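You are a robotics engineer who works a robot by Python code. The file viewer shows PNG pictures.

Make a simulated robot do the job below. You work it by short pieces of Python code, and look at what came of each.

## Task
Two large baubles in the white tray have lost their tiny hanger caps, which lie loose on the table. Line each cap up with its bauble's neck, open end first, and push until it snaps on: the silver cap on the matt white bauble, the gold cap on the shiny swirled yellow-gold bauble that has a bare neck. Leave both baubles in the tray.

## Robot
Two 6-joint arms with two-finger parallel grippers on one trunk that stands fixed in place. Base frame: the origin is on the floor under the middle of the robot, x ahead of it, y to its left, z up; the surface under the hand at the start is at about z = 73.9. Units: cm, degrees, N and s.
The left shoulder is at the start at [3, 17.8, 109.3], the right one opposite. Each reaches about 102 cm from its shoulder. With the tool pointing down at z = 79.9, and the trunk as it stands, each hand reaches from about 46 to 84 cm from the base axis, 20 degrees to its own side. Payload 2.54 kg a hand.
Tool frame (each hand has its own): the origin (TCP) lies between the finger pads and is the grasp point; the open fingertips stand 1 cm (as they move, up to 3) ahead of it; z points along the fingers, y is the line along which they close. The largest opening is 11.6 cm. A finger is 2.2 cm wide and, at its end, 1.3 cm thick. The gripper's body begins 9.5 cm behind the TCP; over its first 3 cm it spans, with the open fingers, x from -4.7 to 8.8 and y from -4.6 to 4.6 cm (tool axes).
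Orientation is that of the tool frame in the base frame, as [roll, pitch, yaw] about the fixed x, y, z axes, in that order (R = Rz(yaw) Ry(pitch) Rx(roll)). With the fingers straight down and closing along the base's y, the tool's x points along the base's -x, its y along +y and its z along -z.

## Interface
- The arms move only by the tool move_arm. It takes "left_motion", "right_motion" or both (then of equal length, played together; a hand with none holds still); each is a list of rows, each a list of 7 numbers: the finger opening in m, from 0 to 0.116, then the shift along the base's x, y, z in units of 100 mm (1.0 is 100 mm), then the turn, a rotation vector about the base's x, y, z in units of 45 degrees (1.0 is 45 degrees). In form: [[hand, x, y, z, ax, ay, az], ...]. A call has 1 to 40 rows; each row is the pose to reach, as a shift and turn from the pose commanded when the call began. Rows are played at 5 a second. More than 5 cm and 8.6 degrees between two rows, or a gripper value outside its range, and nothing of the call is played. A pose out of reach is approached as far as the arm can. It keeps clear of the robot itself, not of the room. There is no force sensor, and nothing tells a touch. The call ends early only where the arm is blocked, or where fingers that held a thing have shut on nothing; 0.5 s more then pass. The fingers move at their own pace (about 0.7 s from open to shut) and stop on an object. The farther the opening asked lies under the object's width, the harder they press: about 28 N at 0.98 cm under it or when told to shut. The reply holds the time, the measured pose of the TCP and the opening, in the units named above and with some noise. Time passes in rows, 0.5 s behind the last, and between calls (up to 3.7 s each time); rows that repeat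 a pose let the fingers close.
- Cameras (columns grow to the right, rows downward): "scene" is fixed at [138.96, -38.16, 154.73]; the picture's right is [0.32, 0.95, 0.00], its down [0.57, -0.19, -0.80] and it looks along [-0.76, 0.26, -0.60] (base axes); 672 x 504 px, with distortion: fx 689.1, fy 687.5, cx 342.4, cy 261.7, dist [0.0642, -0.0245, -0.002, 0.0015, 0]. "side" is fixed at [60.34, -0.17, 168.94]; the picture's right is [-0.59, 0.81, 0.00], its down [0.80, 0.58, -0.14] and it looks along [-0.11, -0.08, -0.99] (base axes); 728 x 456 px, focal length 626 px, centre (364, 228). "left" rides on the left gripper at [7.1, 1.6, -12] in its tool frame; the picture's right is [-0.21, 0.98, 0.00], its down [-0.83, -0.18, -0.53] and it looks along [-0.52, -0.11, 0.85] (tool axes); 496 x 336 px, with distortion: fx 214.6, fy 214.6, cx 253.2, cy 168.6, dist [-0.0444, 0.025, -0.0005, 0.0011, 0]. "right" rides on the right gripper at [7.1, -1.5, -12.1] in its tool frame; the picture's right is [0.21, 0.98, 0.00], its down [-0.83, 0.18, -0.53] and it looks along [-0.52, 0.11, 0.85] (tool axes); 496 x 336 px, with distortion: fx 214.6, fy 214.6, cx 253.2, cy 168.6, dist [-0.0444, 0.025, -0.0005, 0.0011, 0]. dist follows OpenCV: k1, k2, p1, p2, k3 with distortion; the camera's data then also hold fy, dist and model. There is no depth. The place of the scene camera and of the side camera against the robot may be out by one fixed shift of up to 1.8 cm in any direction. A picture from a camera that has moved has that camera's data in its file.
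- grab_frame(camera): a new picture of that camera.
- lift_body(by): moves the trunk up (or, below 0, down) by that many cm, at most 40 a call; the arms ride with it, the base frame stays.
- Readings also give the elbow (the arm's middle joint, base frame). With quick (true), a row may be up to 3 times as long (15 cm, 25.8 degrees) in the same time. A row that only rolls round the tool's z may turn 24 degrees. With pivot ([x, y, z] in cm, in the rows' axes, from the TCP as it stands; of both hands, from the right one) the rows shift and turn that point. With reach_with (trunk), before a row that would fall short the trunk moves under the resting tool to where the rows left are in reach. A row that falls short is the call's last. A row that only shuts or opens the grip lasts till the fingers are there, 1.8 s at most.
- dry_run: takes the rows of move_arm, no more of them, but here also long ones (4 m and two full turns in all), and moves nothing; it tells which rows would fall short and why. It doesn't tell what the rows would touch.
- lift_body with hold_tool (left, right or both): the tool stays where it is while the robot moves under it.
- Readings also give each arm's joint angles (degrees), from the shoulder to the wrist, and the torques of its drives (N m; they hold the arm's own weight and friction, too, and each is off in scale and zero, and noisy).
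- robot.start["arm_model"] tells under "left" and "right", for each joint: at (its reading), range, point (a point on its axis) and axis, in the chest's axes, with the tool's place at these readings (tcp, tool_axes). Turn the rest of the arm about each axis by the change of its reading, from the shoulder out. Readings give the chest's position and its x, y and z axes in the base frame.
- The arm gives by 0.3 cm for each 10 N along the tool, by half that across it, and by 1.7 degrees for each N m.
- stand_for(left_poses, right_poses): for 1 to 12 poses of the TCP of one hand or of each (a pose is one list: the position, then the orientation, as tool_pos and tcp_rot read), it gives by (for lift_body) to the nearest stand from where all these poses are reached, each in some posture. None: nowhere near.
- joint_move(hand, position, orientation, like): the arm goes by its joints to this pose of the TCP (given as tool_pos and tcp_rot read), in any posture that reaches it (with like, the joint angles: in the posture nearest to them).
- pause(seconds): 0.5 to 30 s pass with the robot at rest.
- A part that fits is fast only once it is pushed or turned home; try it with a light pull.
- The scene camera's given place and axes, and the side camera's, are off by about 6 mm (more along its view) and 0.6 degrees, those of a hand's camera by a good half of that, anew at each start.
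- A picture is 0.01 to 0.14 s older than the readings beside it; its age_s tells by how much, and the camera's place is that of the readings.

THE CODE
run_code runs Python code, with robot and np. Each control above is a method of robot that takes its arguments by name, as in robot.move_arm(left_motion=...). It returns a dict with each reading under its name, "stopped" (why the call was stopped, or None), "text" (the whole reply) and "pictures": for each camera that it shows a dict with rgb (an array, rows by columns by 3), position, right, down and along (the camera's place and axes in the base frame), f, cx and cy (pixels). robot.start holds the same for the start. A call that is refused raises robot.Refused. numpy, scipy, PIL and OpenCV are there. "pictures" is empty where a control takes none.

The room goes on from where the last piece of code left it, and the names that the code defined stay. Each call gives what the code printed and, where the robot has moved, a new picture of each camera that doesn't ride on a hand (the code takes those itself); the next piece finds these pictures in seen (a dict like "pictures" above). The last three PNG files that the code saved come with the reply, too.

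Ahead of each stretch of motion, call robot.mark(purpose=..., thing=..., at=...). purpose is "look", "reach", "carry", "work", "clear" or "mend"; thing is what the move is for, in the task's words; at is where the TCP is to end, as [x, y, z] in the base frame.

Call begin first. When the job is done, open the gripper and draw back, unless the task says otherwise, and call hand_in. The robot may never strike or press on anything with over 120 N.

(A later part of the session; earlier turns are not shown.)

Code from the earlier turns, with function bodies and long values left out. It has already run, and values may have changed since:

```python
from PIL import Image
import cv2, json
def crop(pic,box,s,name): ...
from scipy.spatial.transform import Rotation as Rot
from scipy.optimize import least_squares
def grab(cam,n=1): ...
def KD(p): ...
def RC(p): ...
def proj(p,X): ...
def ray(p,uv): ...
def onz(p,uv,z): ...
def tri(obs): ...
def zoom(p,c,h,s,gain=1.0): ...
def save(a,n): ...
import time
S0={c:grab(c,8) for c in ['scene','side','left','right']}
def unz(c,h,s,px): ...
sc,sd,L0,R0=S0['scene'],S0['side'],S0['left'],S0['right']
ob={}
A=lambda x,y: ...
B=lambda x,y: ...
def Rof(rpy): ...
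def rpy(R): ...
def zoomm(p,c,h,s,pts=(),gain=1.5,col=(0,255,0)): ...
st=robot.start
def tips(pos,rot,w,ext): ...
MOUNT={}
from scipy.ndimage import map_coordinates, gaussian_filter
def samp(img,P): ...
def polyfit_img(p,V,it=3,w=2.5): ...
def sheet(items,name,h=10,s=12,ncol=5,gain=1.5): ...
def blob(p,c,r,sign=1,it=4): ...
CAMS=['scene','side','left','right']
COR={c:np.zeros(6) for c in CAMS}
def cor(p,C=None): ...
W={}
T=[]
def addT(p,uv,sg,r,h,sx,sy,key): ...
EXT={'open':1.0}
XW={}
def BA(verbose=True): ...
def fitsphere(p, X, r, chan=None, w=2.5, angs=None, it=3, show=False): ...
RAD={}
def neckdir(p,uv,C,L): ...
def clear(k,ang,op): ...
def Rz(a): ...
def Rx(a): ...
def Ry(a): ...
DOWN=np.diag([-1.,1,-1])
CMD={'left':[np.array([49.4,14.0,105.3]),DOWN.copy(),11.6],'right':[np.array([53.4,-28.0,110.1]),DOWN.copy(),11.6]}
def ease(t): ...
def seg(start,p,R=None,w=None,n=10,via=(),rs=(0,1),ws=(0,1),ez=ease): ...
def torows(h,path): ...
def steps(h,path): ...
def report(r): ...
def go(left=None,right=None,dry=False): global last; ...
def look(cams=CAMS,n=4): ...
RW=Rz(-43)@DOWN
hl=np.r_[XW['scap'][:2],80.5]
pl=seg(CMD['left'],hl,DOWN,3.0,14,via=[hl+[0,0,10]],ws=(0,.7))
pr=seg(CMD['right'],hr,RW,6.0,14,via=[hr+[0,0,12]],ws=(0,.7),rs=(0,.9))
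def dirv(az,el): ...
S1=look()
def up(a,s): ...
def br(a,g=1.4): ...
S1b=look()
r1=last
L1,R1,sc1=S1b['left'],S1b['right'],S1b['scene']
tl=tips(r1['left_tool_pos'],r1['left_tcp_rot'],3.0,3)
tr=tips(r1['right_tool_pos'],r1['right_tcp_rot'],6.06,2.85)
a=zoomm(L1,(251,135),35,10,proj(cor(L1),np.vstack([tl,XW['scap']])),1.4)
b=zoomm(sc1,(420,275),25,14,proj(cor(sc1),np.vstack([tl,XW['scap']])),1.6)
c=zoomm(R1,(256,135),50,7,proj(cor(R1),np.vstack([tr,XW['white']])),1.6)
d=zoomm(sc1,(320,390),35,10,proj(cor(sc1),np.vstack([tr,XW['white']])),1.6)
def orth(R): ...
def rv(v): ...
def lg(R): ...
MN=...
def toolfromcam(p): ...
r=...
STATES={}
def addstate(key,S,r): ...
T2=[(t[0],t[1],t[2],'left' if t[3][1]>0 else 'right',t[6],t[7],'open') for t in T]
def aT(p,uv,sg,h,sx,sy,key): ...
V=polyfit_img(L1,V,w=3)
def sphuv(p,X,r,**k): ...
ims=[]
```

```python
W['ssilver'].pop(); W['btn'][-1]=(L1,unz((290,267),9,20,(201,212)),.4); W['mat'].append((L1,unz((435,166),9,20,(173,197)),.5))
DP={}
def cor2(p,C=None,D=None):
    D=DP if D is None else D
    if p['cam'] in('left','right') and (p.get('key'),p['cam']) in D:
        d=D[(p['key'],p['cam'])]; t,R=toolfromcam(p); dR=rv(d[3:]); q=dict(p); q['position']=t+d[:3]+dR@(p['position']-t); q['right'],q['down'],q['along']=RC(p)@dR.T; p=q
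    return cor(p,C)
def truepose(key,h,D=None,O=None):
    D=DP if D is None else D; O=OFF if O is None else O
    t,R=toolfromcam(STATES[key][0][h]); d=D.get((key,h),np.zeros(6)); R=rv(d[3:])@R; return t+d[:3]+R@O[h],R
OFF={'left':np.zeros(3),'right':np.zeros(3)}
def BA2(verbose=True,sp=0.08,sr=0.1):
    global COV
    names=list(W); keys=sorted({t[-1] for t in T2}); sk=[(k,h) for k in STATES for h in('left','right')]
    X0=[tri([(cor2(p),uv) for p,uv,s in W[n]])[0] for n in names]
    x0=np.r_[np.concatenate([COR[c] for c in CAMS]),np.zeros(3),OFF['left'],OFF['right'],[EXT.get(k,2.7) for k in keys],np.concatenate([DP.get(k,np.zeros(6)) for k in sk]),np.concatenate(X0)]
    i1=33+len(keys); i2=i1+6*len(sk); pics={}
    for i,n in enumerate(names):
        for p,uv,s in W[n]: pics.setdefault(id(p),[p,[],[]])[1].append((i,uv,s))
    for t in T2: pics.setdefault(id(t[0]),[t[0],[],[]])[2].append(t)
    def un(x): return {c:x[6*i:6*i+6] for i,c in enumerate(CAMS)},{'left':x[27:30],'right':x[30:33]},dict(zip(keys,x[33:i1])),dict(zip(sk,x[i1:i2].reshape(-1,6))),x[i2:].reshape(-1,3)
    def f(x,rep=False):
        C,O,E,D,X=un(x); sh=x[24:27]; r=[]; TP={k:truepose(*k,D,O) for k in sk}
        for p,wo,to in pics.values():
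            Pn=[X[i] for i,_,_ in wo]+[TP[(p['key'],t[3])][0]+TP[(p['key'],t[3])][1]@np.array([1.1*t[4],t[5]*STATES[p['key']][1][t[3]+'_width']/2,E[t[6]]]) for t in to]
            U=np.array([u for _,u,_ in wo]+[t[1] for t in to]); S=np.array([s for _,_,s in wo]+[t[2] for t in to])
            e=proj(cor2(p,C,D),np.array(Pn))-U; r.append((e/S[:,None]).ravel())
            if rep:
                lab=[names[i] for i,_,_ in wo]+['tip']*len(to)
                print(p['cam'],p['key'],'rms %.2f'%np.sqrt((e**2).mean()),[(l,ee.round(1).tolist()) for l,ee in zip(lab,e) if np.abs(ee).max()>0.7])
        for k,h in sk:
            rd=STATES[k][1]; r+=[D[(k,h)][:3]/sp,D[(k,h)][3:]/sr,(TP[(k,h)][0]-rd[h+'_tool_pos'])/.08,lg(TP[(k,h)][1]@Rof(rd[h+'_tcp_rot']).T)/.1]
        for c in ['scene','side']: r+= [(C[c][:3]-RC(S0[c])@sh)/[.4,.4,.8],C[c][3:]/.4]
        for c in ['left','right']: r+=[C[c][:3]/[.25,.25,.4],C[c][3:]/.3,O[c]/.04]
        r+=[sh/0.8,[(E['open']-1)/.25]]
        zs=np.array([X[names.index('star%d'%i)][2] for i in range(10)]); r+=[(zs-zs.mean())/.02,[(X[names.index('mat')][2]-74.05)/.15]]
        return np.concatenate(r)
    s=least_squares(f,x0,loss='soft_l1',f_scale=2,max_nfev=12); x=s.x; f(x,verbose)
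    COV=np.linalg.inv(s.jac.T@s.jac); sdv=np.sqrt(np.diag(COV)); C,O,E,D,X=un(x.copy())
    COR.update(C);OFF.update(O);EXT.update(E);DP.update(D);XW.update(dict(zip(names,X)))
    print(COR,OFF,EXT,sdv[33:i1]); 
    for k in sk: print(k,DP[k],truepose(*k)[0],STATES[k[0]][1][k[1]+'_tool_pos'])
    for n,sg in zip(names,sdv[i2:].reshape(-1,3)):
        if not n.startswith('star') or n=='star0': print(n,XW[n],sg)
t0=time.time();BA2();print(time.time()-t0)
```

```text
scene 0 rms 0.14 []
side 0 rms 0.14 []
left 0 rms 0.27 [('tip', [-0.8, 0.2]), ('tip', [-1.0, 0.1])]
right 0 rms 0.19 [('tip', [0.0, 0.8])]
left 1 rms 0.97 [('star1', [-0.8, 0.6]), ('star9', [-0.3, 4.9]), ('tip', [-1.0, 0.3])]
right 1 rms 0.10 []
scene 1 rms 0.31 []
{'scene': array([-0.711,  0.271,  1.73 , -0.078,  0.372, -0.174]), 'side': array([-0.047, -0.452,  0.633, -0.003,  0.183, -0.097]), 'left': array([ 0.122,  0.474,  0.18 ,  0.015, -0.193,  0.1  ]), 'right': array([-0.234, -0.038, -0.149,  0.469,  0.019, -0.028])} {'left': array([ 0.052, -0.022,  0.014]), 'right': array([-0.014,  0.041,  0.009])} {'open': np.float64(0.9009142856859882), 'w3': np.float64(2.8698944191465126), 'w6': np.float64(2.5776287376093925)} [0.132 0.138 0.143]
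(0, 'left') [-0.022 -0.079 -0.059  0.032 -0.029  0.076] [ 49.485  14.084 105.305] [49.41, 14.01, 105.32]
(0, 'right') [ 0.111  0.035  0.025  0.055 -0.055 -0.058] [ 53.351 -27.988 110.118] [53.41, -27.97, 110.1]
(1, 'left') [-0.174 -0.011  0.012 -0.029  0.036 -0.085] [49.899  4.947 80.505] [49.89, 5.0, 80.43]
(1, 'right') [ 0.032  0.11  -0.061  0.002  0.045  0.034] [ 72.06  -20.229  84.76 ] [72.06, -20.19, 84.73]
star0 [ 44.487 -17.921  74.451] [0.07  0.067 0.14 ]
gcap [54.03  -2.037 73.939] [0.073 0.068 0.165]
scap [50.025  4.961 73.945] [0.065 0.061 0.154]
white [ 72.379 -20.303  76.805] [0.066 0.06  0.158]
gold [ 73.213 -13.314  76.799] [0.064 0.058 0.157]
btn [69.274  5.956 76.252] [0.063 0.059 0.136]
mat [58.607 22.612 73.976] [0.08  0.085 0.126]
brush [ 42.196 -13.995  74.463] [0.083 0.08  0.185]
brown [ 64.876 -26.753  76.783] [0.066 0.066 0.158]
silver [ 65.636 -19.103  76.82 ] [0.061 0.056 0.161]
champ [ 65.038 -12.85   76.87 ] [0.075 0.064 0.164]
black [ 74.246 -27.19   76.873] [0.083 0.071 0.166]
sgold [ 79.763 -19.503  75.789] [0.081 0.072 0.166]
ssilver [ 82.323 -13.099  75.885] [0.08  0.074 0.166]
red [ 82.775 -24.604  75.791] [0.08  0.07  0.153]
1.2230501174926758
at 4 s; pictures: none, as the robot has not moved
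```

```python
W['star9'].pop(); W['star1'].pop()
def circ(c,n,r,m=40):
    n=np.array(n,float); n/=np.linalg.norm(n); e1=np.cross(n,[0.3,0.5,0.81]); e1/=np.linalg.norm(e1); e2=np.cross(n,e1); a=np.linspace(0,2*np.pi,m,endpoint=False)
    return np.array(c)+r*(np.cos(a)[:,None]*e1+np.sin(a)[:,None]*e2)
def zl(p,c,h,s,curves=(),gain=1.5):
    z=zoom(p,c,h,s,gain).copy()
    for i,q in enumerate(curves):
        u=((np.atleast_2d(q)-[round(c[0])-h,round(c[1])-h]+.5)*s-.5)
        for a in u: cv2.circle(z,(int(round(a[0])),int(round(a[1]))),1,[(0,255,0),(255,0,0),(0,200,255),(255,255,0)][i%4],-1)
    return z
W['scap']=[(sc1,unz((420,275),25,14,(346,582)),.4),(sd,ob['scap'][1][1],.3),(L1,unz((251,123),14,30,(436,452)),.4),(L0,ob['scap'][2][1]+[0,.2],.5)]
W['gcap']=[(sc,unz((392,314),10,16,(160,154)),.4),(sd,ob['gcap'][1][1],.3),(L0,ob['gcap'][2][1]+[0,.2],.5),(R0,ob['gcap'][3][1]+[.3,.2],.5)]
BA2(False)
ims=[]
for p,k in [(L1,'scap'),(sc1,'scap'),(sd,'scap'),(sc1,'gcap')]:
    pc=cor2(p); c=proj(pc,XW[k])[0]; h,s=(12,14) if p is L1 else (7,24)
    ims.append(np.vstack([zl(p,c,h,s),zl(p,c,h,s,[proj(pc,circ(XW[k],[0,0,1],.78)),proj(pc,circ(XW[k]-[0,0,.35],[0,0,1],.78)),proj(pc,circ(XW[k]+[0,0,.3],[1,0,0],.28))])]))
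save(np.hstack(ims),'a.png')
```

```text
{'scene': array([-0.744,  0.214,  1.757, -0.042,  0.353, -0.156]), 'side': array([-0.075, -0.494,  0.641,  0.027,  0.166, -0.088]), 'left': array([ 0.111,  0.449,  0.199,  0.082, -0.216,  0.036]), 'right': array([-0.237, -0.051, -0.137,  0.49 ,  0.008, -0.025])} {'left': array([ 0.054, -0.022,  0.016]), 'right': array([-0.014,  0.041,  0.008])} {'open': np.float64(0.9169924858849902), 'w3': np.float64(2.8749847143615432), 'w6': np.float64(2.5887876412020083)} [0.13  0.137 0.142]
(0, 'left') [-0.028 -0.089 -0.053  0.012 -0.013  0.086] [ 49.477  14.073 105.309] [49.41, 14.01, 105.32]
(0, 'right') [ 0.112  0.034  0.026  0.054 -0.056 -0.057] [ 53.352 -27.989 110.119] [53.41, -27.97, 110.1]
(1, 'left') [-0.167 -0.005  0.001 -0.006  0.016 -0.104] [49.904  4.952 80.492] [49.89, 5.0, 80.43]
(1, 'right') [ 0.034  0.115 -0.057  0.003  0.043  0.034] [ 72.063 -20.224  84.764] [72.06, -20.19, 84.73]
star0 [ 44.498 -17.914  74.441] [0.07  0.067 0.139]
gcap [54.035 -2.019 74.148] [0.065 0.059 0.157]
scap [50.036  4.979 74.161] [0.062 0.057 0.149]
white [ 72.384 -20.297  76.801] [0.066 0.06  0.157]
gold [ 73.216 -13.31   76.795] [0.064 0.058 0.156]
btn [69.281  5.952 76.26 ] [0.063 0.059 0.135]
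mat [58.625 22.604 73.99 ] [0.08  0.085 0.125]
brush [ 42.206 -13.99   74.441] [0.083 0.079 0.184]
brown [ 64.883 -26.746  76.776] [0.066 0.065 0.157]
silver [ 65.642 -19.098  76.813] [0.061 0.056 0.16 ]
champ [ 65.043 -12.846  76.863] [0.075 0.064 0.163]
black [ 74.251 -27.182  76.87 ] [0.083 0.071 0.165]
sgold [ 79.767 -19.497  75.79 ] [0.081 0.072 0.165]
ssilver [ 82.326 -13.093  75.889] [0.08  0.074 0.165]
red [ 82.777 -24.596  75.791] [0.08  0.07  0.152]
at 4 s; pictures: a.png
```

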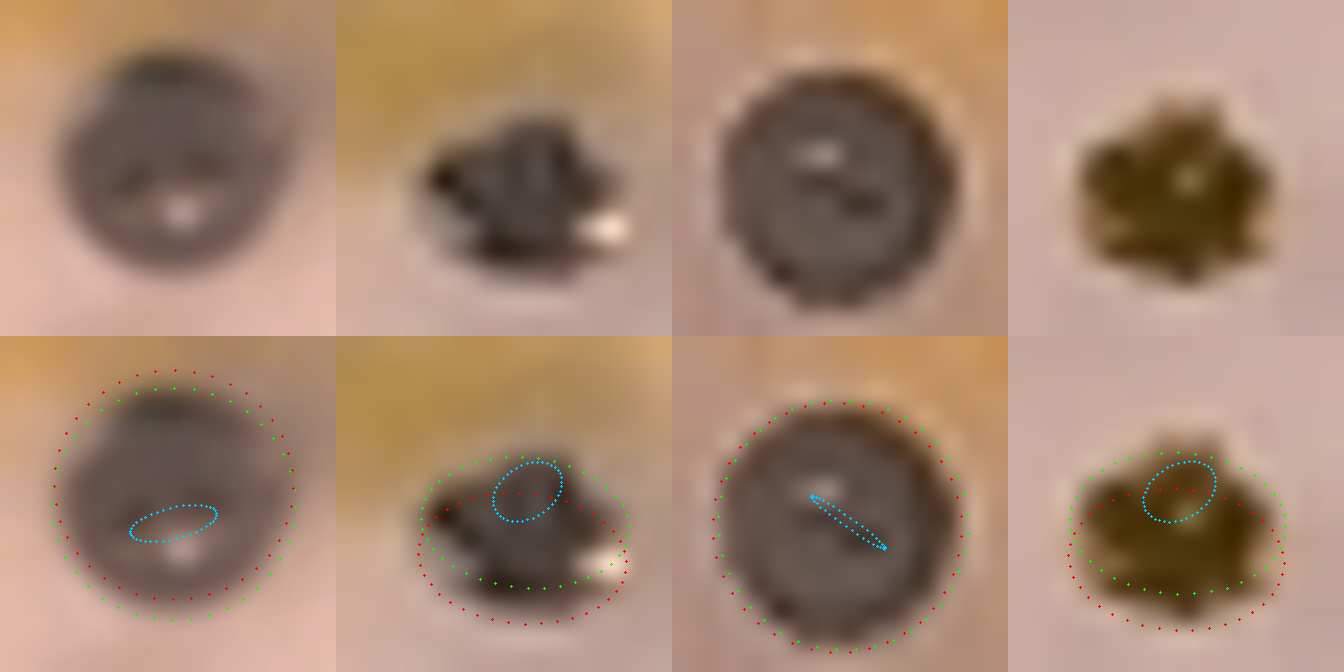

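```python
gl=CMD['left'][0]+[0.12,0.03,-3.72]; gr=CMD['right'][0]+[0.2,-0.05,-6.15]
robot.mark(purpose='reach',thing='silver cap (left hand) and matt white bauble (right hand)',at=[round(float(v),1) for v in gl])
r=go(seg(CMD['left'],gl,w=2.4,n=7,ws=(0,.15)),seg(CMD['right'],gr,n=7))
S2=look(); addstate(2,S2,r)
for h in ['left','right']: t,R=toolfromcam(S2[h]); print(h,t,rpy(R))
save(np.vstack([np.hstack([zoom(S2['left'],(255,150),35,10,1.5),zoom(S2['scene'],(420,287),25,14,1.6)]),np.hstack([zoom(S2['right'],(250,160),70,5,1.5),zoom(S2['scene'],(322,405),50,7,1.6)])]),'a.png')
```

```text
stopped None t 6.2 chest [0.52, -0.04, 109.16]
left pos [49.96, 5.07, 76.85] err [-0.097  0.14   0.07 ] roterr [0.1 0.2 0.1] w 2.45 
    j [-15.2, 49.3, 0.0, 159.4, -0.1, 89.9, 15.3] tq [0.74, -19.29, 1.4, -4.94, -0.33, 0.21, 0.22]
right pos [72.51, -20.34, 78.53] err [ 0.009 -0.007  0.18 ] roterr [0.14 0.01 0.2 ] w 6.02 
    j [2.1, 67.6, 0.0, 126.1, 0.2, 89.9, 40.7] tq [-0.48, -23.36, 0.81, -13.75, -0.13, 0.05, 0.19]
left [49.98   5.184 76.989] [-179.993   -0.171 -179.795]
right [ 72.291 -20.366  78.495] [179.823  -0.081 137.186]
at 6 s; pictures: scene, side, a.png
```

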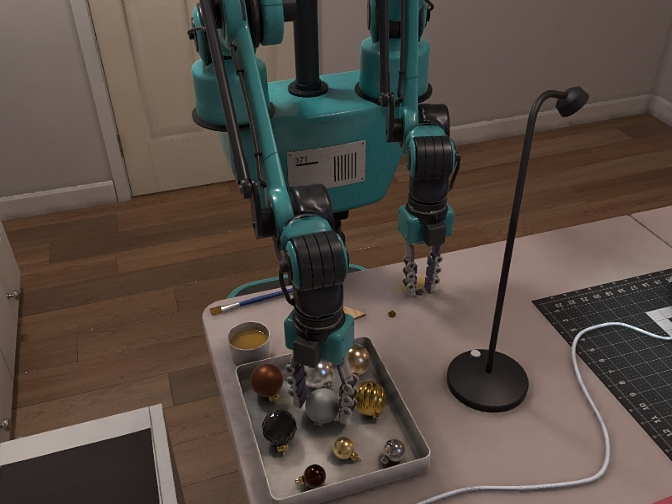

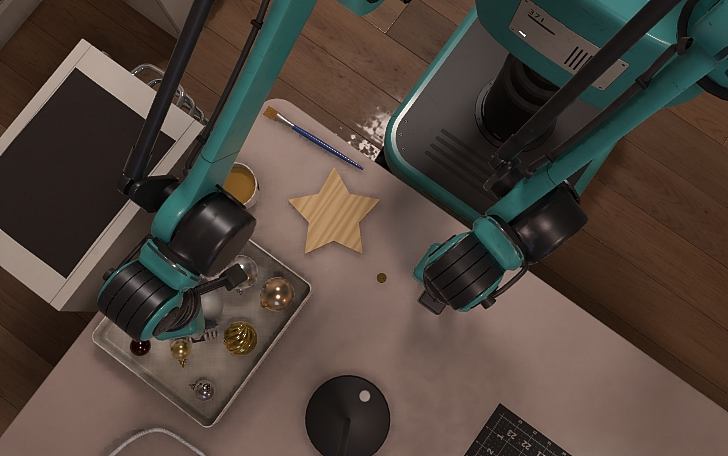

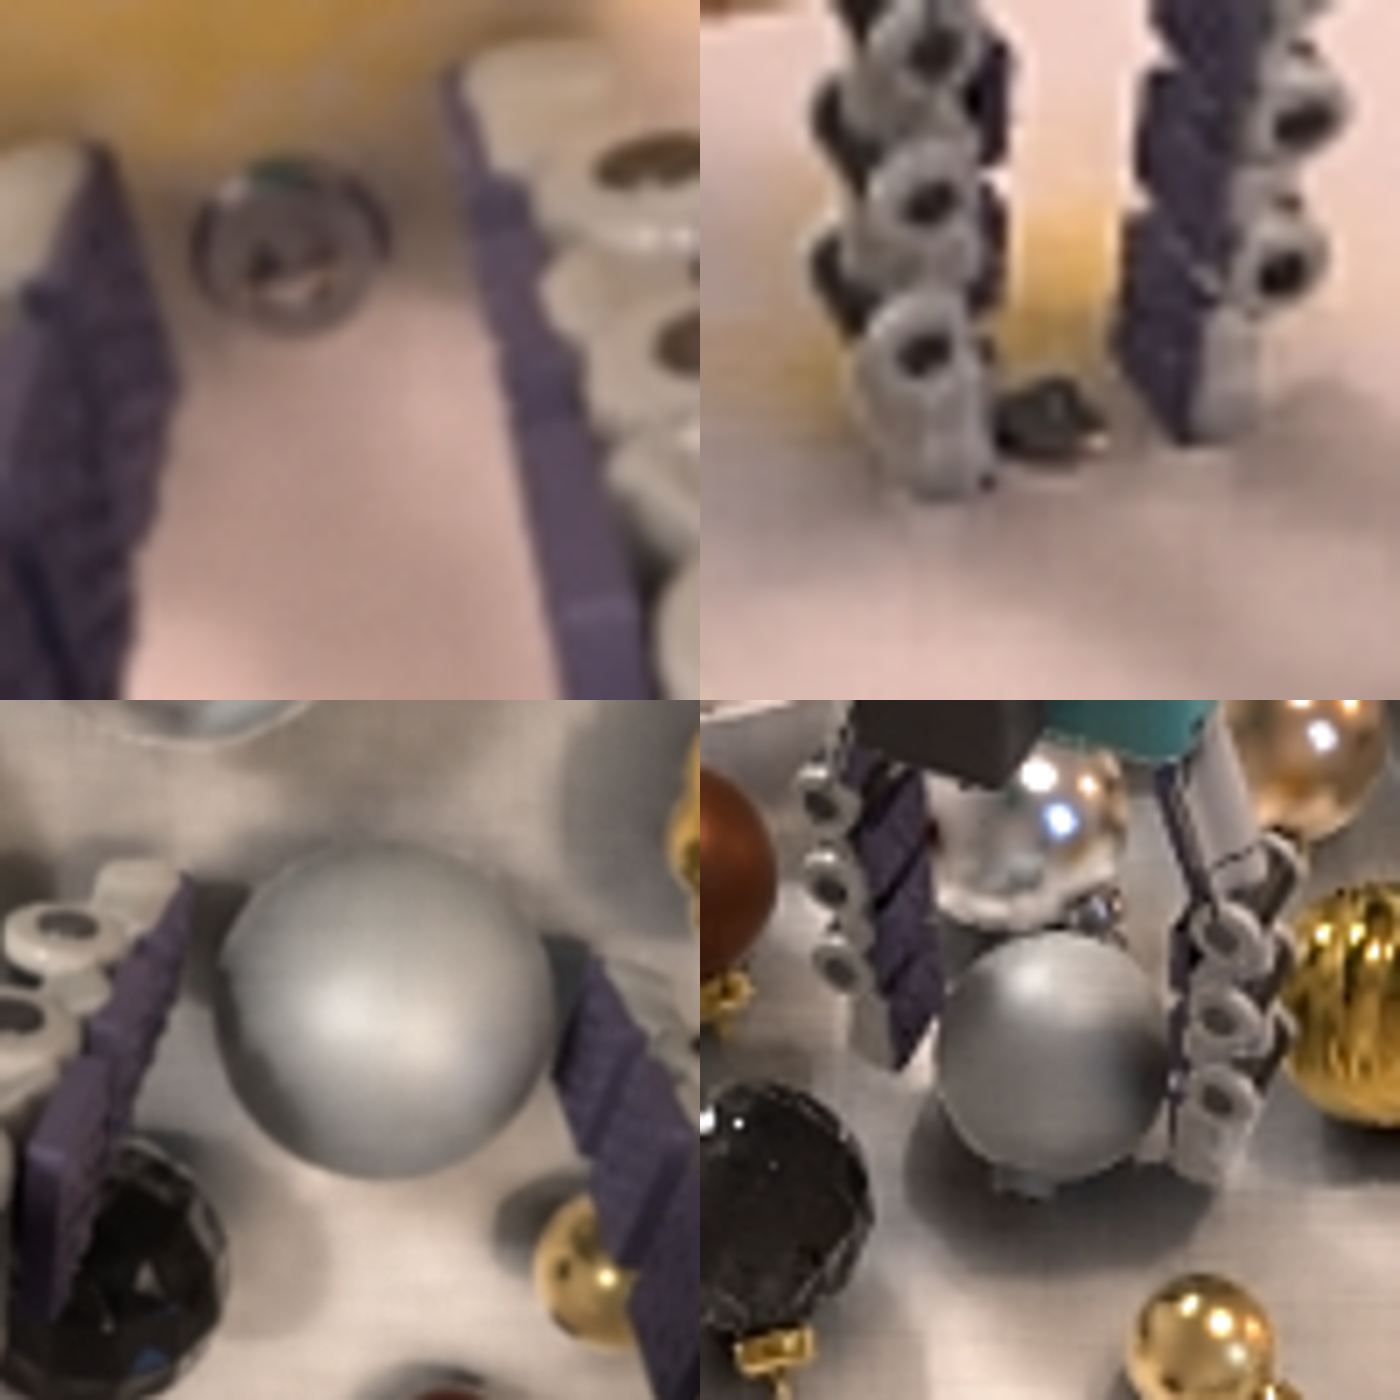

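```python
L2,R2,sc2=S2['left'],S2['right'],S2['scene']
u=lambda *a:unz((255,150),35,10,a); v=lambda *a:unz((420,287),25,14,a)
aT(L2,u(104,143),.5,'left',1,-1,'w3');aT(L2,u(183,392),.5,'left',-1,-1,'w3');aT(L2,u(438,68),.5,'left',1,1,'w3')
aT(sc2,v(296,492),.4,'left',-1,-1,'w3');aT(sc2,v(480,448),.4,'left',-1,1,'w3');aT(sc2,v(410,352),.5,'left',1,1,'w3')
W['scap'].append((L2,u(291,254),.4))
def addstar(p,skip=()):
    V0=proj(cor2(p),np.array([XW['star%d'%i] for i in range(10)])); V=polyfit_img(p,V0,w=3); ins=lambda q:3<q[0]<492 and 3<q[1]<332
    for i in range(10):
        if ins(V0[i]) and ins(V0[i-1]) and ins(V0[(i+1)%10]) and np.linalg.norm(V[i]-V0[i])<4 and i not in skip: W['star%d'%i].append((p,V[i],.5)); print(i,V[i]-V0[i])
addstar(L2)
for k in ['white','brown']:
    uv,al,E,m=sphuv(R2,XW[k],RAD[k],w=3); print(k,uv,np.sin(al)*np.linalg.norm(XW[k]-cor(R2)['position']),m); W[k].append((R2,uv,.4))
BA2()
for h,k in [('left','scap'),('right','white')]:
    t,R=truepose(2,h); print(k,R.T@(XW[k]-t))
t,R=truepose(2,'left'); tp=tips(t,rpy(R),2.45,EXT['w3'])
ims=[]
for p,k in [(L2,'scap'),(sc2,'scap')]:
    pc=cor2(p); c=proj(pc,XW[k])[0]; h,s=(24,14) if p is L2 else (14,24)
    ims.append(np.vstack([zl(p,c,h,s),zl(p,c,h,s,[proj(pc,circ(XW[k],[0,0,1],.7)),proj(pc,circ(XW[k]-[0,0,.3],[0,0,1],.76)),proj(pc,tp)])]))
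save(np.hstack(ims),'a.png')
```

```text
code5:24: RuntimeWarning: invalid value encountered in divide
  s=(g*ss).sum(1)/g.sum(1); pts=a+ts[:,None]*(b-a)+s[:,None]*n
Traceback (most recent call last):
  File "code16", line 11, in <module>
    addstar(L2)
    ~~~~~~~^^^^
  File "code16", line 8, in addstar
    V0=proj(cor2(p),np.array([XW['star%d'%i] for i in range(10)])); V=polyfit_img(p,V0,w=3); ins=lambda q:3<q[0]<492 and 3<q[1]<332
                                                                      ~~~~~~~~~~~^^^^^^^^^^
  File "code5", line 25, in polyfit_img
    m=pts.mean(0); nn=np.linalg.svd(pts-m)[2][1]; Ls.append((nn,nn@m))
                      ~~~~~~~~~~~~~^^^^^^^
numpy.linalg.LinAlgError: SVD did not converge
at 6 s; pictures: none, as the robot has not moved
```

```python
def addstar(p,skip=(),add=True):
    V0=proj(cor2(p),np.array([XW['star%d'%i] for i in range(10)])); H,Wd=p['rgb'].shape[:2]; ins=lambda q:4<q[0]<Wd-4 and 4<q[1]<H-4; Ls=[]
    for i in range(10):
        a,b=V0[i],V0[(i+1)%10]
        if not(ins(a) and ins(b)): Ls.append(None); continue
        d=(b-a)/np.linalg.norm(b-a); n=np.array([d[1],-d[0]]); ts=np.linspace(.2,.8,12); ss=np.linspace(-3,3,49); pts=a+ts[:,None]*(b-a)
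        for _ in range(4):
            c=samp(p['rgbf'],pts[:,None]+ss[None,:,None]*n); f=c[...,1]-c[...,2]+0.15*c[...,0]; g=np.clip(-np.gradient(f,axis=1),1e-9,None)**2
            pts=pts+((g*ss).sum(1)/g.sum(1))[:,None]*n
        m=pts.mean(0); nn=np.linalg.svd(pts-m)[2][1]; Ls.append((nn,nn@m) if np.std(pts@nn)<.3 else None)
    for i in range(10):
        if Ls[i-1] and Ls[i] and i not in skip:
            V=np.linalg.solve([Ls[i-1][0],Ls[i][0]],[Ls[i-1][1],Ls[i][1]]); print(i,V-V0[i])
            if add: W['star%d'%i].append((p,V,.5))
addstar(L2)
for k in ['white','brown']:
    uv,al,E,m=sphuv(R2,XW[k],RAD[k],w=3); print(k,uv,np.sin(al)*np.linalg.norm(XW[k]-cor(R2)['position']),m); W[k].append((R2,uv,.4))
BA2()
for h,k in [('left','scap'),('right','white')]:
    t,R=truepose(2,h); print(k,R.T@(XW[k]-t))
t,R=truepose(2,'left'); tp=tips(t,rpy(R),2.45,EXT['w3'])
ims=[]
for p,k in [(L2,'scap'),(sc2,'scap')]:
    pc=cor2(p); c=proj(pc,XW[k])[0]; h,s=(24,14) if p is L2 else (14,24)
    ims.append(np.vstack([zl(p,c,h,s),zl(p,c,h,s,[proj(pc,circ(XW[k],[0,0,1],.7)),proj(pc,circ(XW[k]-[0,0,.3],[0,0,1],.76)),proj(pc,tp)])]))
save(np.hstack(ims),'a.png')
```

```text
3 [0.175 0.124]
4 [0.716 0.223]
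5 [0.177 0.37 ]
6 [0.311 0.838]
white [256.092 151.715] 2.475373530366852 0.1132334692584449
brown [114.62  109.821] 2.4276614475865284 0.3096636556338494
scene 0 rms 0.12 []
side 0 rms 0.15 []
left 0 rms 0.28 [('tip', [-0.8, 0.2]), ('tip', [-1.0, -0.0])]
right 0 rms 0.20 [('tip', [0.0, 0.8])]
left 1 rms 0.30 [('tip', [-1.0, 0.3])]
left 2 rms 0.24 []
scene 1 rms 0.28 []
right 1 rms 0.12 []
right 2 rms 0.10 []
scene 2 rms 0.27 []
{'scene': array([-0.706,  0.234,  1.737, -0.053,  0.374, -0.161]), 'side': array([-0.086, -0.477,  0.589,  0.015,  0.166, -0.075]), 'left': array([ 0.105,  0.451,  0.199,  0.091, -0.205,  0.032]), 'right': array([-0.223, -0.054, -0.136,  0.514,  0.012, -0.022])} {'left': array([ 0.044, -0.035,  0.025]), 'right': array([-0.018,  0.055,  0.006])} {'open': np.float64(0.9175494154438932), 'w3': np.float64(2.866242647677931), 'w6': np.float64(2.5925623834862312)} [0.129 0.133 0.142]
(0, 'left') [-0.033 -0.076 -0.043  0.013 -0.016  0.095] [ 49.482  14.073 105.31 ] [49.41, 14.01, 105.32]
(0, 'right') [ 0.104  0.019  0.027  0.049 -0.053 -0.054] [ 53.349 -27.99  110.123] [53.41, -27.97, 110.1]
(1, 'left') [-0.171  0.004  0.006 -0.007  0.014 -0.09 ] [49.909  4.948 80.488] [49.89, 5.0, 80.43]
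(1, 'right') [ 0.042  0.098 -0.043 -0.002  0.044  0.046] [ 72.083 -20.234  84.78 ] [72.06, -20.19, 84.73]
(2, 'left') [ 0.03  -0.065 -0.052  0.052  0.016 -0.075] [49.965  5.083 76.912] [49.96, 5.07, 76.85]
(2, 'right') [ 0.042  0.033 -0.006 -0.015  0.028 -0.007] [ 72.383 -20.305  78.483] [72.51, -20.34, 78.53]
star0 [ 44.502 -17.926  74.446] [0.061 0.06  0.136]
gcap [54.04  -2.025 74.153] [0.056 0.052 0.155]
scap [50.032  4.976 74.148] [0.05  0.045 0.145]
white [ 72.401 -20.304  76.814] [0.056 0.048 0.151]
gold [ 73.233 -13.319  76.807] [0.057 0.051 0.155]
btn [69.289  5.951 76.264] [0.054 0.051 0.133]
mat [58.626 22.606 73.99 ] [0.07  0.076 0.124]
brush [ 42.209 -14.001  74.449] [0.076 0.074 0.182]
brown [ 64.914 -26.759  76.828] [0.054 0.059 0.15 ]
silver [ 65.66  -19.109  76.83 ] [0.053 0.049 0.158]
champ [ 65.056 -12.853  76.875] [0.069 0.058 0.162]
black [ 74.271 -27.19   76.888] [0.076 0.065 0.162]
sgold [ 79.785 -19.502  75.806] [0.073 0.065 0.162]
ssilver [ 82.344 -13.097  75.903] [0.072 0.067 0.162]
red [ 82.798 -24.603  75.811] [0.071 0.063 0.15 ]
scap [-0.075 -0.11   2.763]
white [-0.015  0.009  1.669]
at 6 s; pictures: a.png
```

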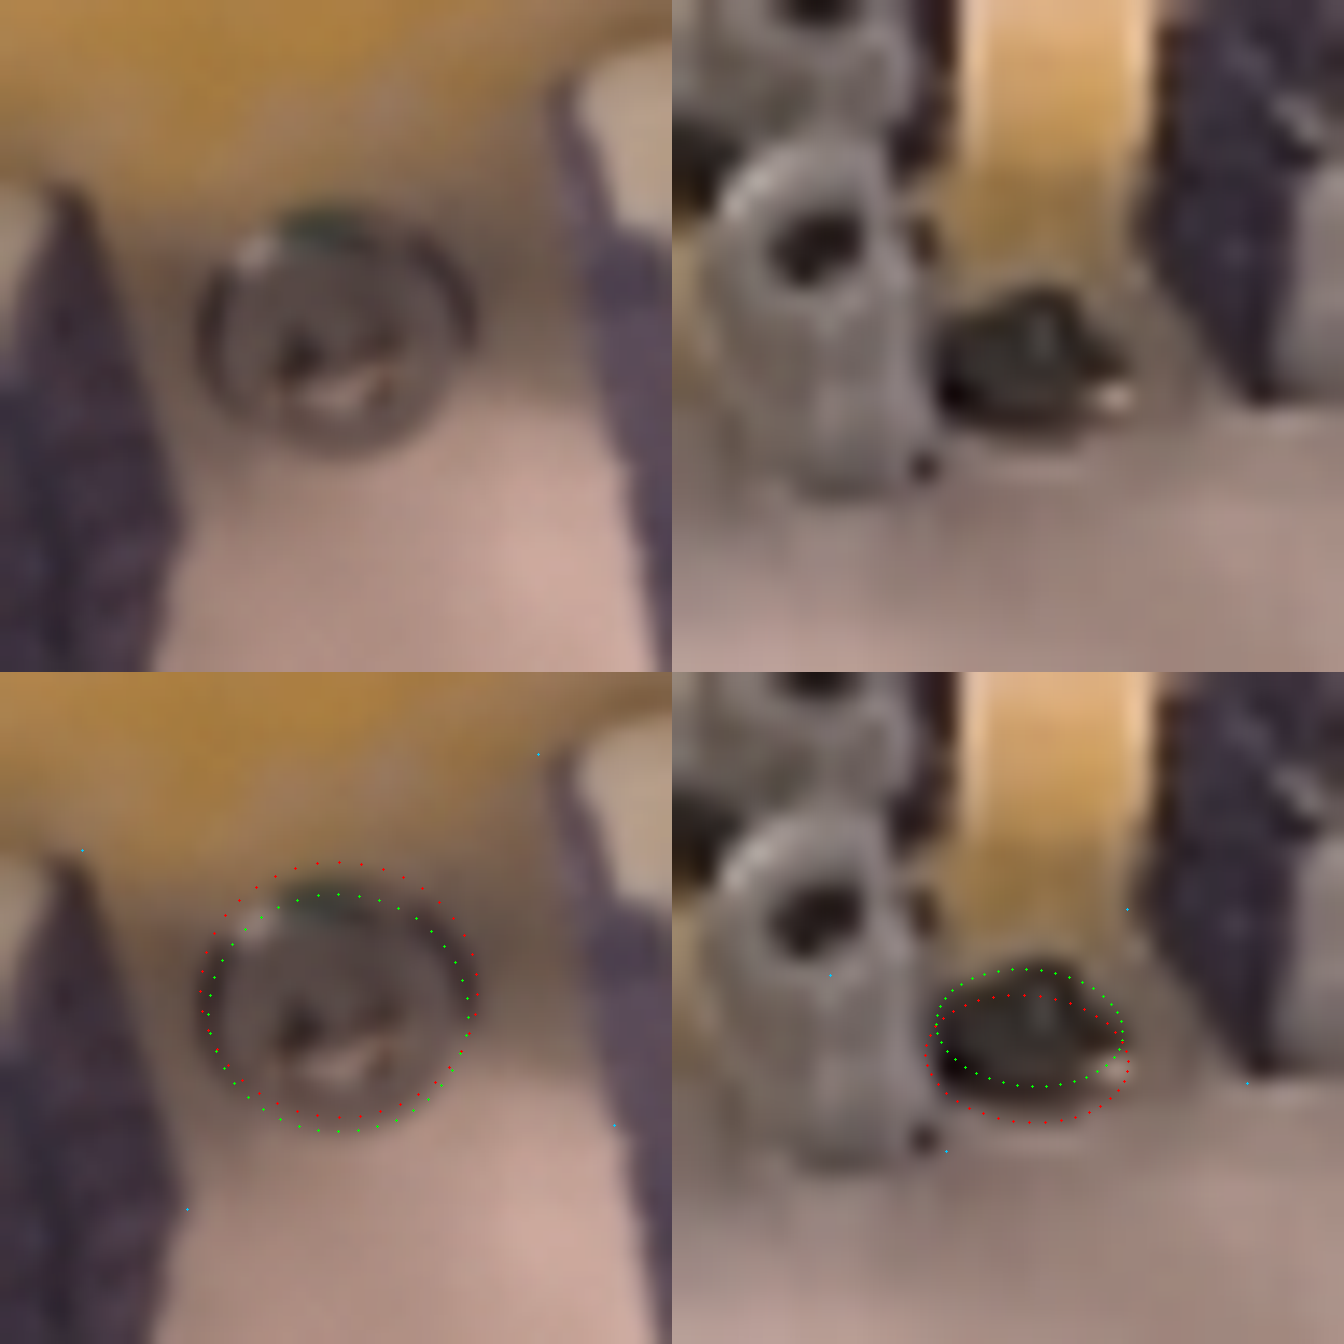

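```python
gl=CMD['left'][0]+[0.04,-0.07,-0.18]
robot.mark(purpose='reach',thing='silver cap (left hand) and matt white bauble (right hand)',at=[round(float(v),1) for v in gl])
r=go(seg(CMD['left'],gl,w=2.0,n=4,ws=(0,.2)),seg(CMD['right'],CMD['right'][0],w=4.15,n=4))
S3=look(); addstate(3,S3,r)
for h in ['left','right']: t,R=toolfromcam(S3[h]); print(h,t,rpy(R))
save(np.vstack([np.hstack([zoom(S3['left'],(255,150),35,10,1.5),zoom(S3['scene'],(420,287),25,14,1.6)]),np.hstack([zoom(S3['right'],(250,160),70,5,1.5),zoom(S3['scene'],(322,405),50,7,1.6)])]),'a.png')
def track(p,q,c,h=8,g=(0,0)):
    # subpixel shift of patch at c from p to q
    Y,X=np.mgrid[-h:h+1,-h:h+1]; G=np.stack([X+c[0],Y+c[1]],-1).astype(float); a=samp(p['rgbf'],G)
    from scipy.ndimage import spline_filter
    co=[spline_filter(q['rgbf'][...,k],3) for k in range(3)]
    def f(x):
        b=np.stack([map_coordinates(k,[G[...,1]+x[1],G[...,0]+x[0]],order=3,prefilter=False) for k in co],-1); return (b*x[2]+x[3]-a).ravel()
    s=least_squares(f,[g[0],g[1],1,0],loss='soft_l1',f_scale=4); return s.x[:2],np.sqrt((s.fun**2).mean())
print('body shift in scene',track(sc2,S3['scene'],(430,228),12),track(sc2,S3['scene'],(412,222),12))
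J=lambda p,X:np.array([(proj(p,X+e*.01)-proj(p,X))[0]/.01 for e in np.eye(3)]).T
print(J(cor(sc2),np.array([53,5,88.])))
```

```text
stopped None t 7.5 chest [0.46, -0.03, 109.17]
left pos [49.99, 5.04, 76.8] err [-0.107  0.18   0.2  ] roterr [0.1 0.2 0.1] w 2.02 
    j [-15.2, 49.5, 0.0, 159.4, -0.1, 90.0, 15.3] tq [0.97, -18.52, 1.25, -5.31, -0.28, -0.21, 0.25]
right pos [72.41, -20.3, 78.67] err [-0.091  0.033  0.32 ] roterr [-0.2  -0.22  0.3 ] w 4.94 
    j [1.9, 67.5, 0.0, 126.3, -0.3, 89.7, 40.9] tq [0.44, -23.86, 0.81, -13.78, -0.07, 0.13, 0.14]
left [49.998  5.155 76.932] [ 179.995   -0.227 -179.804]
right [ 72.284 -20.333  78.648] [-179.914    0.405  137.128]
body shift in scene (array([-0.13,  0.48]), np.float64(2.450244119820283)) (array([-0.103,  0.444]), np.float64(4.733217453889194))
[[ 2.508  5.545  0.439]
 [ 3.253 -1.126 -4.946]]
at 8 s; pictures: scene, side, a.png
```

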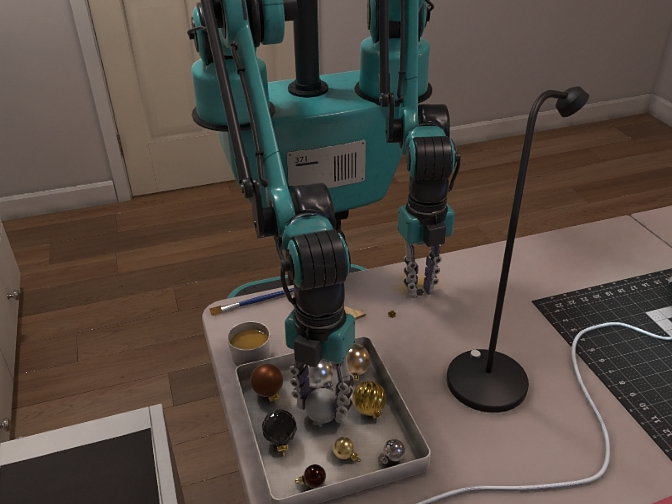

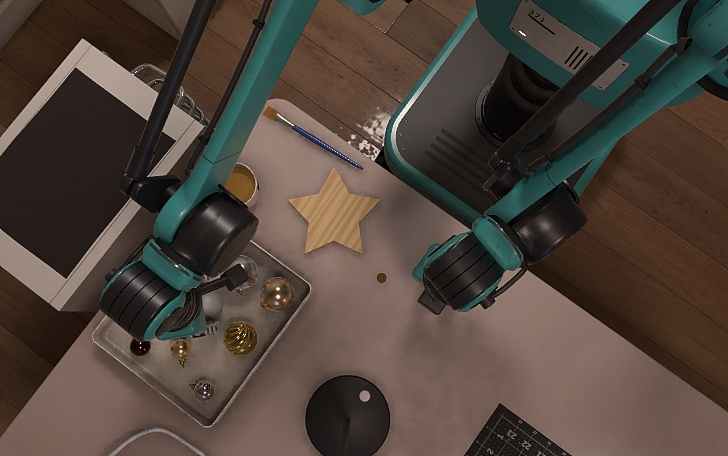

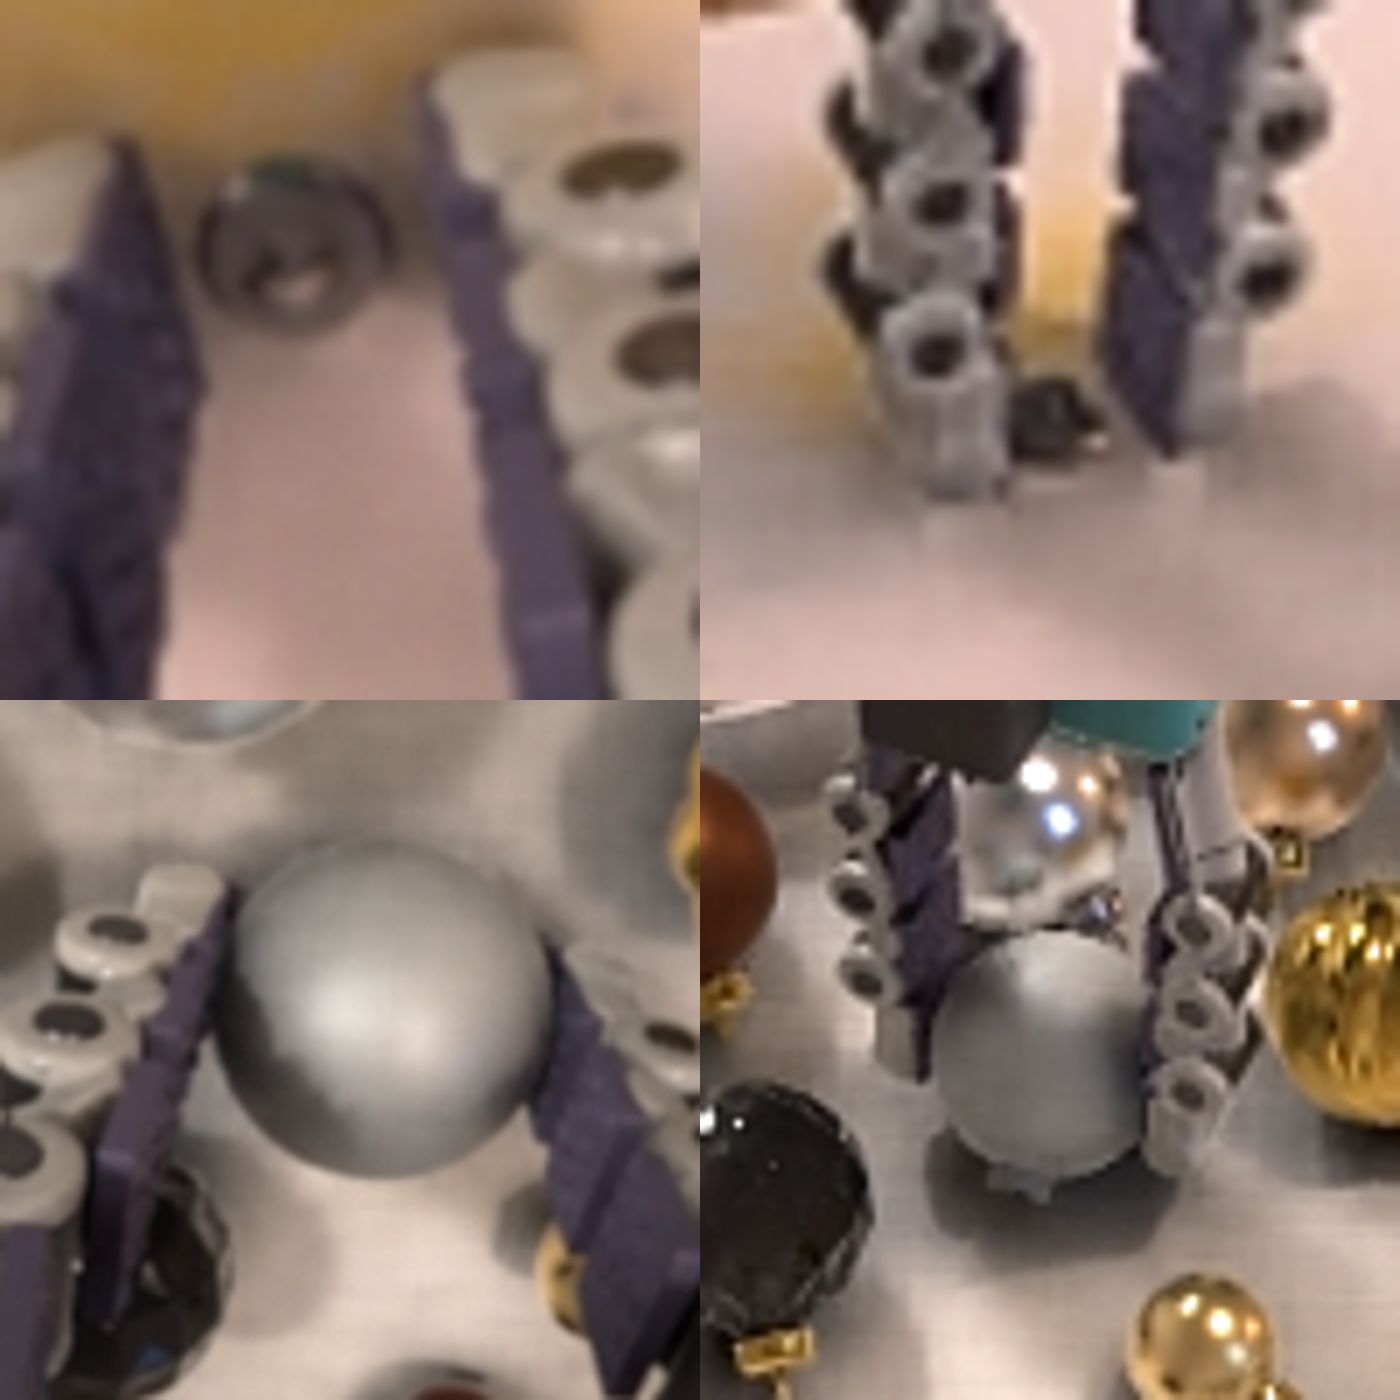

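```python
robot.mark(purpose='reach',thing='silver cap',at=[round(float(v),1) for v in CMD['left'][0]])
r=go(seg(CMD['left'],CMD['left'][0]+[0,0,0.02],w=0.65,n=3))
S4=look(); addstate(4,S4,r)
for h in ['left','right']: t,R=toolfromcam(S4[h]); print(h,t,rpy(R))
save(np.hstack([zoom(S4['left'],(255,150),35,10,1.8),zoom(S4['scene'],(420,287),25,14,1.8)]),'a.png')
print('body shift in scene',track(S3['scene'],S4['scene'],(430,228),12))
```

```text
stopped None t 9.3 chest [0.48, -0.07, 109.16]
left pos [50.03, 5.06, 76.81] err [-0.067  0.2    0.19 ] roterr [-0.1  0.2  0.1] w 1.53 
    j [-15.1, 49.6, 0.0, 159.3, 0.1, 90.0, 15.1] tq [2.14, -18.63, 0.97, -4.34, -0.73, 0.28, 0.2]
right pos [72.4, -20.33, 78.69] err [-0.101  0.003  0.34 ] roterr [-0.14 -0.01  0.2 ] w 4.94 
    j [2.0, 67.5, 0.0, 126.2, -0.2, 89.8, 40.8] tq [-0.07, -23.8, 0.85, -13.65, -0.14, 0.04, 0.16]
left [50.23   5.056 76.893] [-179.93    -0.155 -179.912]
right [ 72.295 -20.391  78.476] [-179.88     0.236  137.153]
body shift in scene (array([0.343, 0.401]), np.float64(2.628869253258718))
at 9 s; pictures: scene, side, a.png
```

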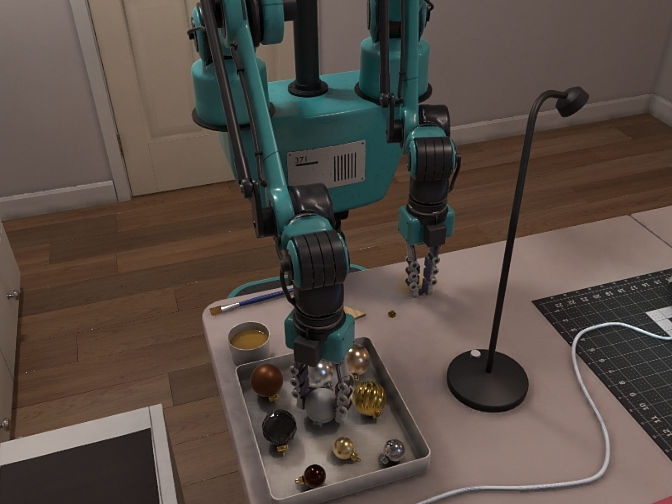

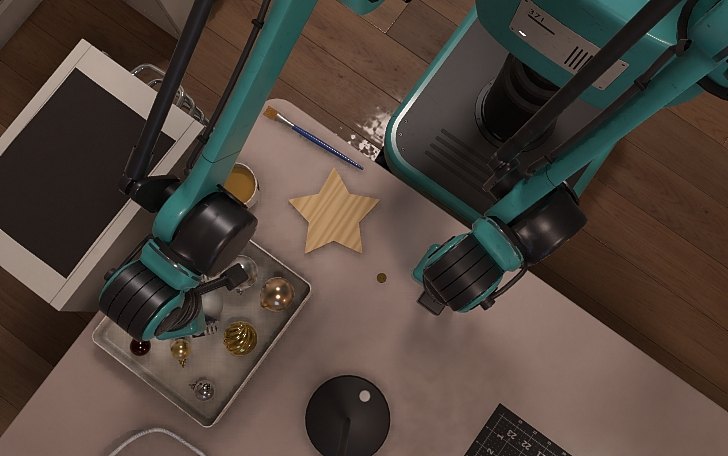

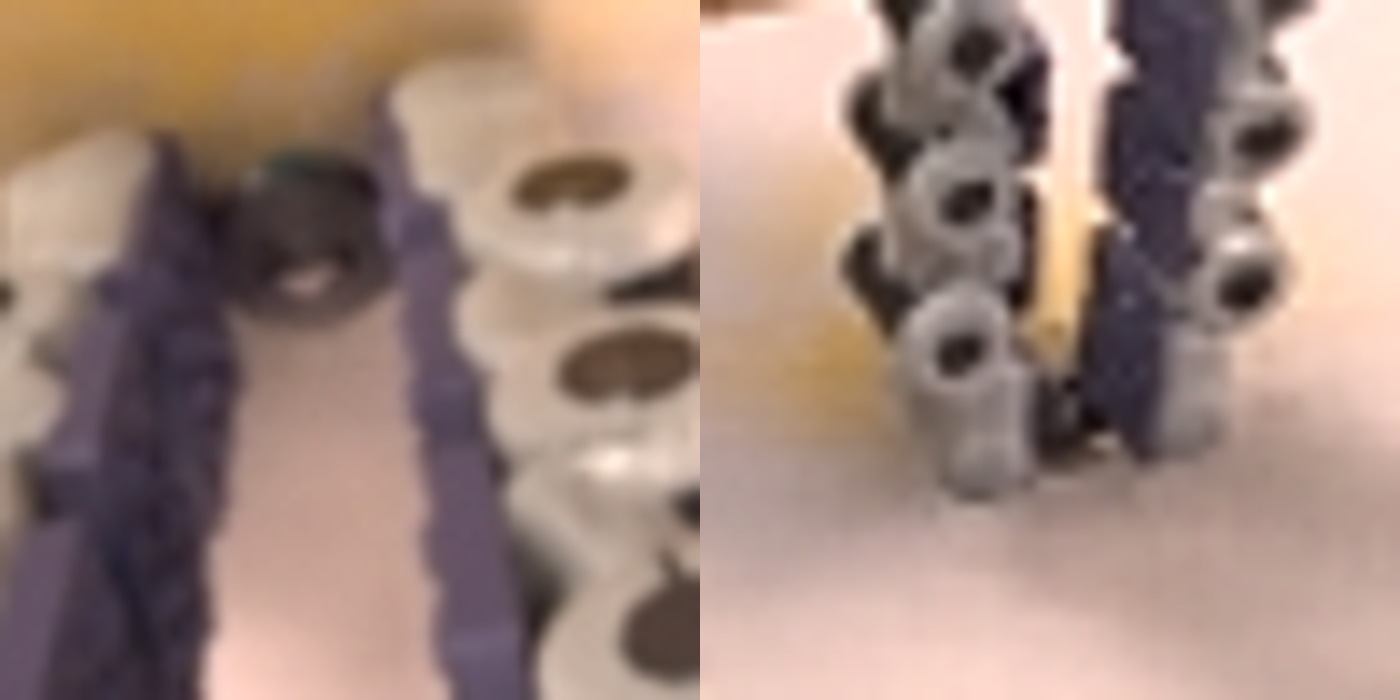

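```python
p=S4['scene']; pc=cor(p); Cw=XW['white']; ims=[]
uv,al,E,m=sphuv(p,Cw,2.48); print(uv,proj(pc,Cw)); Cw=pc['position']+ray(pc,uv)*np.linalg.norm(Cw-pc['position'])
c=proj(pc,Cw+2.7*dirv(-33,-42))[0]
ims=[zl(p,c,12,16,[],3)]
for az,el,Ln in [(-33,-42,2.9),(-35,-45,2.85),(-33,-40,3.05)]:
    n=dirv(az,el); ims.append(zl(p,c,12,16,[proj(pc,circ(Cw+Ln*n,n,.65)),proj(pc,circ(Cw+2.4*n,n,.65))],3))
save(np.hstack(ims),'a.png')
def trap(t,a=.25):
    t=float(np.clip(t,0,1)); v=1/(1-a)
    return v*t*t/(2*a) if t<a else (1-v*(1-t)**2/(2*a) if t>1-a else v*(t-a/2))
nW=RW.T@dirv(-33,-42); bW=np.array([0,0,1.78])
M=np.array([54,-6.5,103.]); Rm=Rx(55)@Rz(123)@RW; n=Rm@nW; Lm=Rx(-77)@Rz(90)@DOWN; print(n,Lm[:,2])
tl_=M+7.8*n; tr_=M-Rm@bW
pl=seg(CMD['left'],tl_,Lm,None,24,via=[CMD['left'][0]+[0,0,14],tl_+[0,4,0]],rs=(.12,1),ez=trap)
pr=seg(CMD['right'],tr_,Rm,None,24,via=[CMD['right'][0]+[0,0,24],tr_+[2,-8,0]],rs=(.15,1),ez=trap)
for a,b in list(zip(pl,pr))[:9]: print(a[0],lg(a[1]@DOWN.T),b[0],lg(b[1]@RW.T))
go(pl,pr,dry=True)
```

```text
[321.437 404.973] [[321.98  405.274]]
[-0.     0.974  0.225] [ 0.    -0.974 -0.225]
[50.097  4.86  76.814] [0. 0. 0.] [ 72.5   -20.333  78.682] [0. 0. 0.]
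[50.101  4.861 77.398] [0. 0. 0.] [ 72.485 -20.329  79.66 ] [0. 0. 0.]
[50.116  4.861 78.37 ] [-0.005  0.005  0.006] [ 72.418 -20.31   81.235] [0. 0. 0.]
[50.158  4.863 79.728] [-0.447  0.447  0.562] [ 72.242 -20.261  83.324] [ 0.032 -0.06   0.115]
[50.241  4.863 81.464] [-1.602  1.602  2.014] [ 71.886 -20.158  85.818] [ 0.397 -0.731  1.404]
[50.386  4.86  83.565] [-3.469  3.469  4.361] [ 71.27  -19.972  88.585] [ 1.166 -2.148  4.126]
[50.589  4.847 85.817] [-6.049  6.049  7.605] [ 70.397 -19.693  91.269] [ 2.34 -4.31  8.28]
[50.833  4.82  88.012] [-9.342  9.342 11.745] [ 69.346 -19.336  93.624] [ 3.919 -7.219 13.867]
[51.109  4.774 90.136] [-13.097  13.097  16.465] [ 68.149 -18.902  95.672] [  5.885 -10.839  20.822]
[(np.float64(2.2607420249407326), np.float64(7.121246989174032)), (np.float64(2.8408524962420207), np.float64(8.49155196975902))]
every row is in reach
at 9 s; pictures: scene, side, a.png
```

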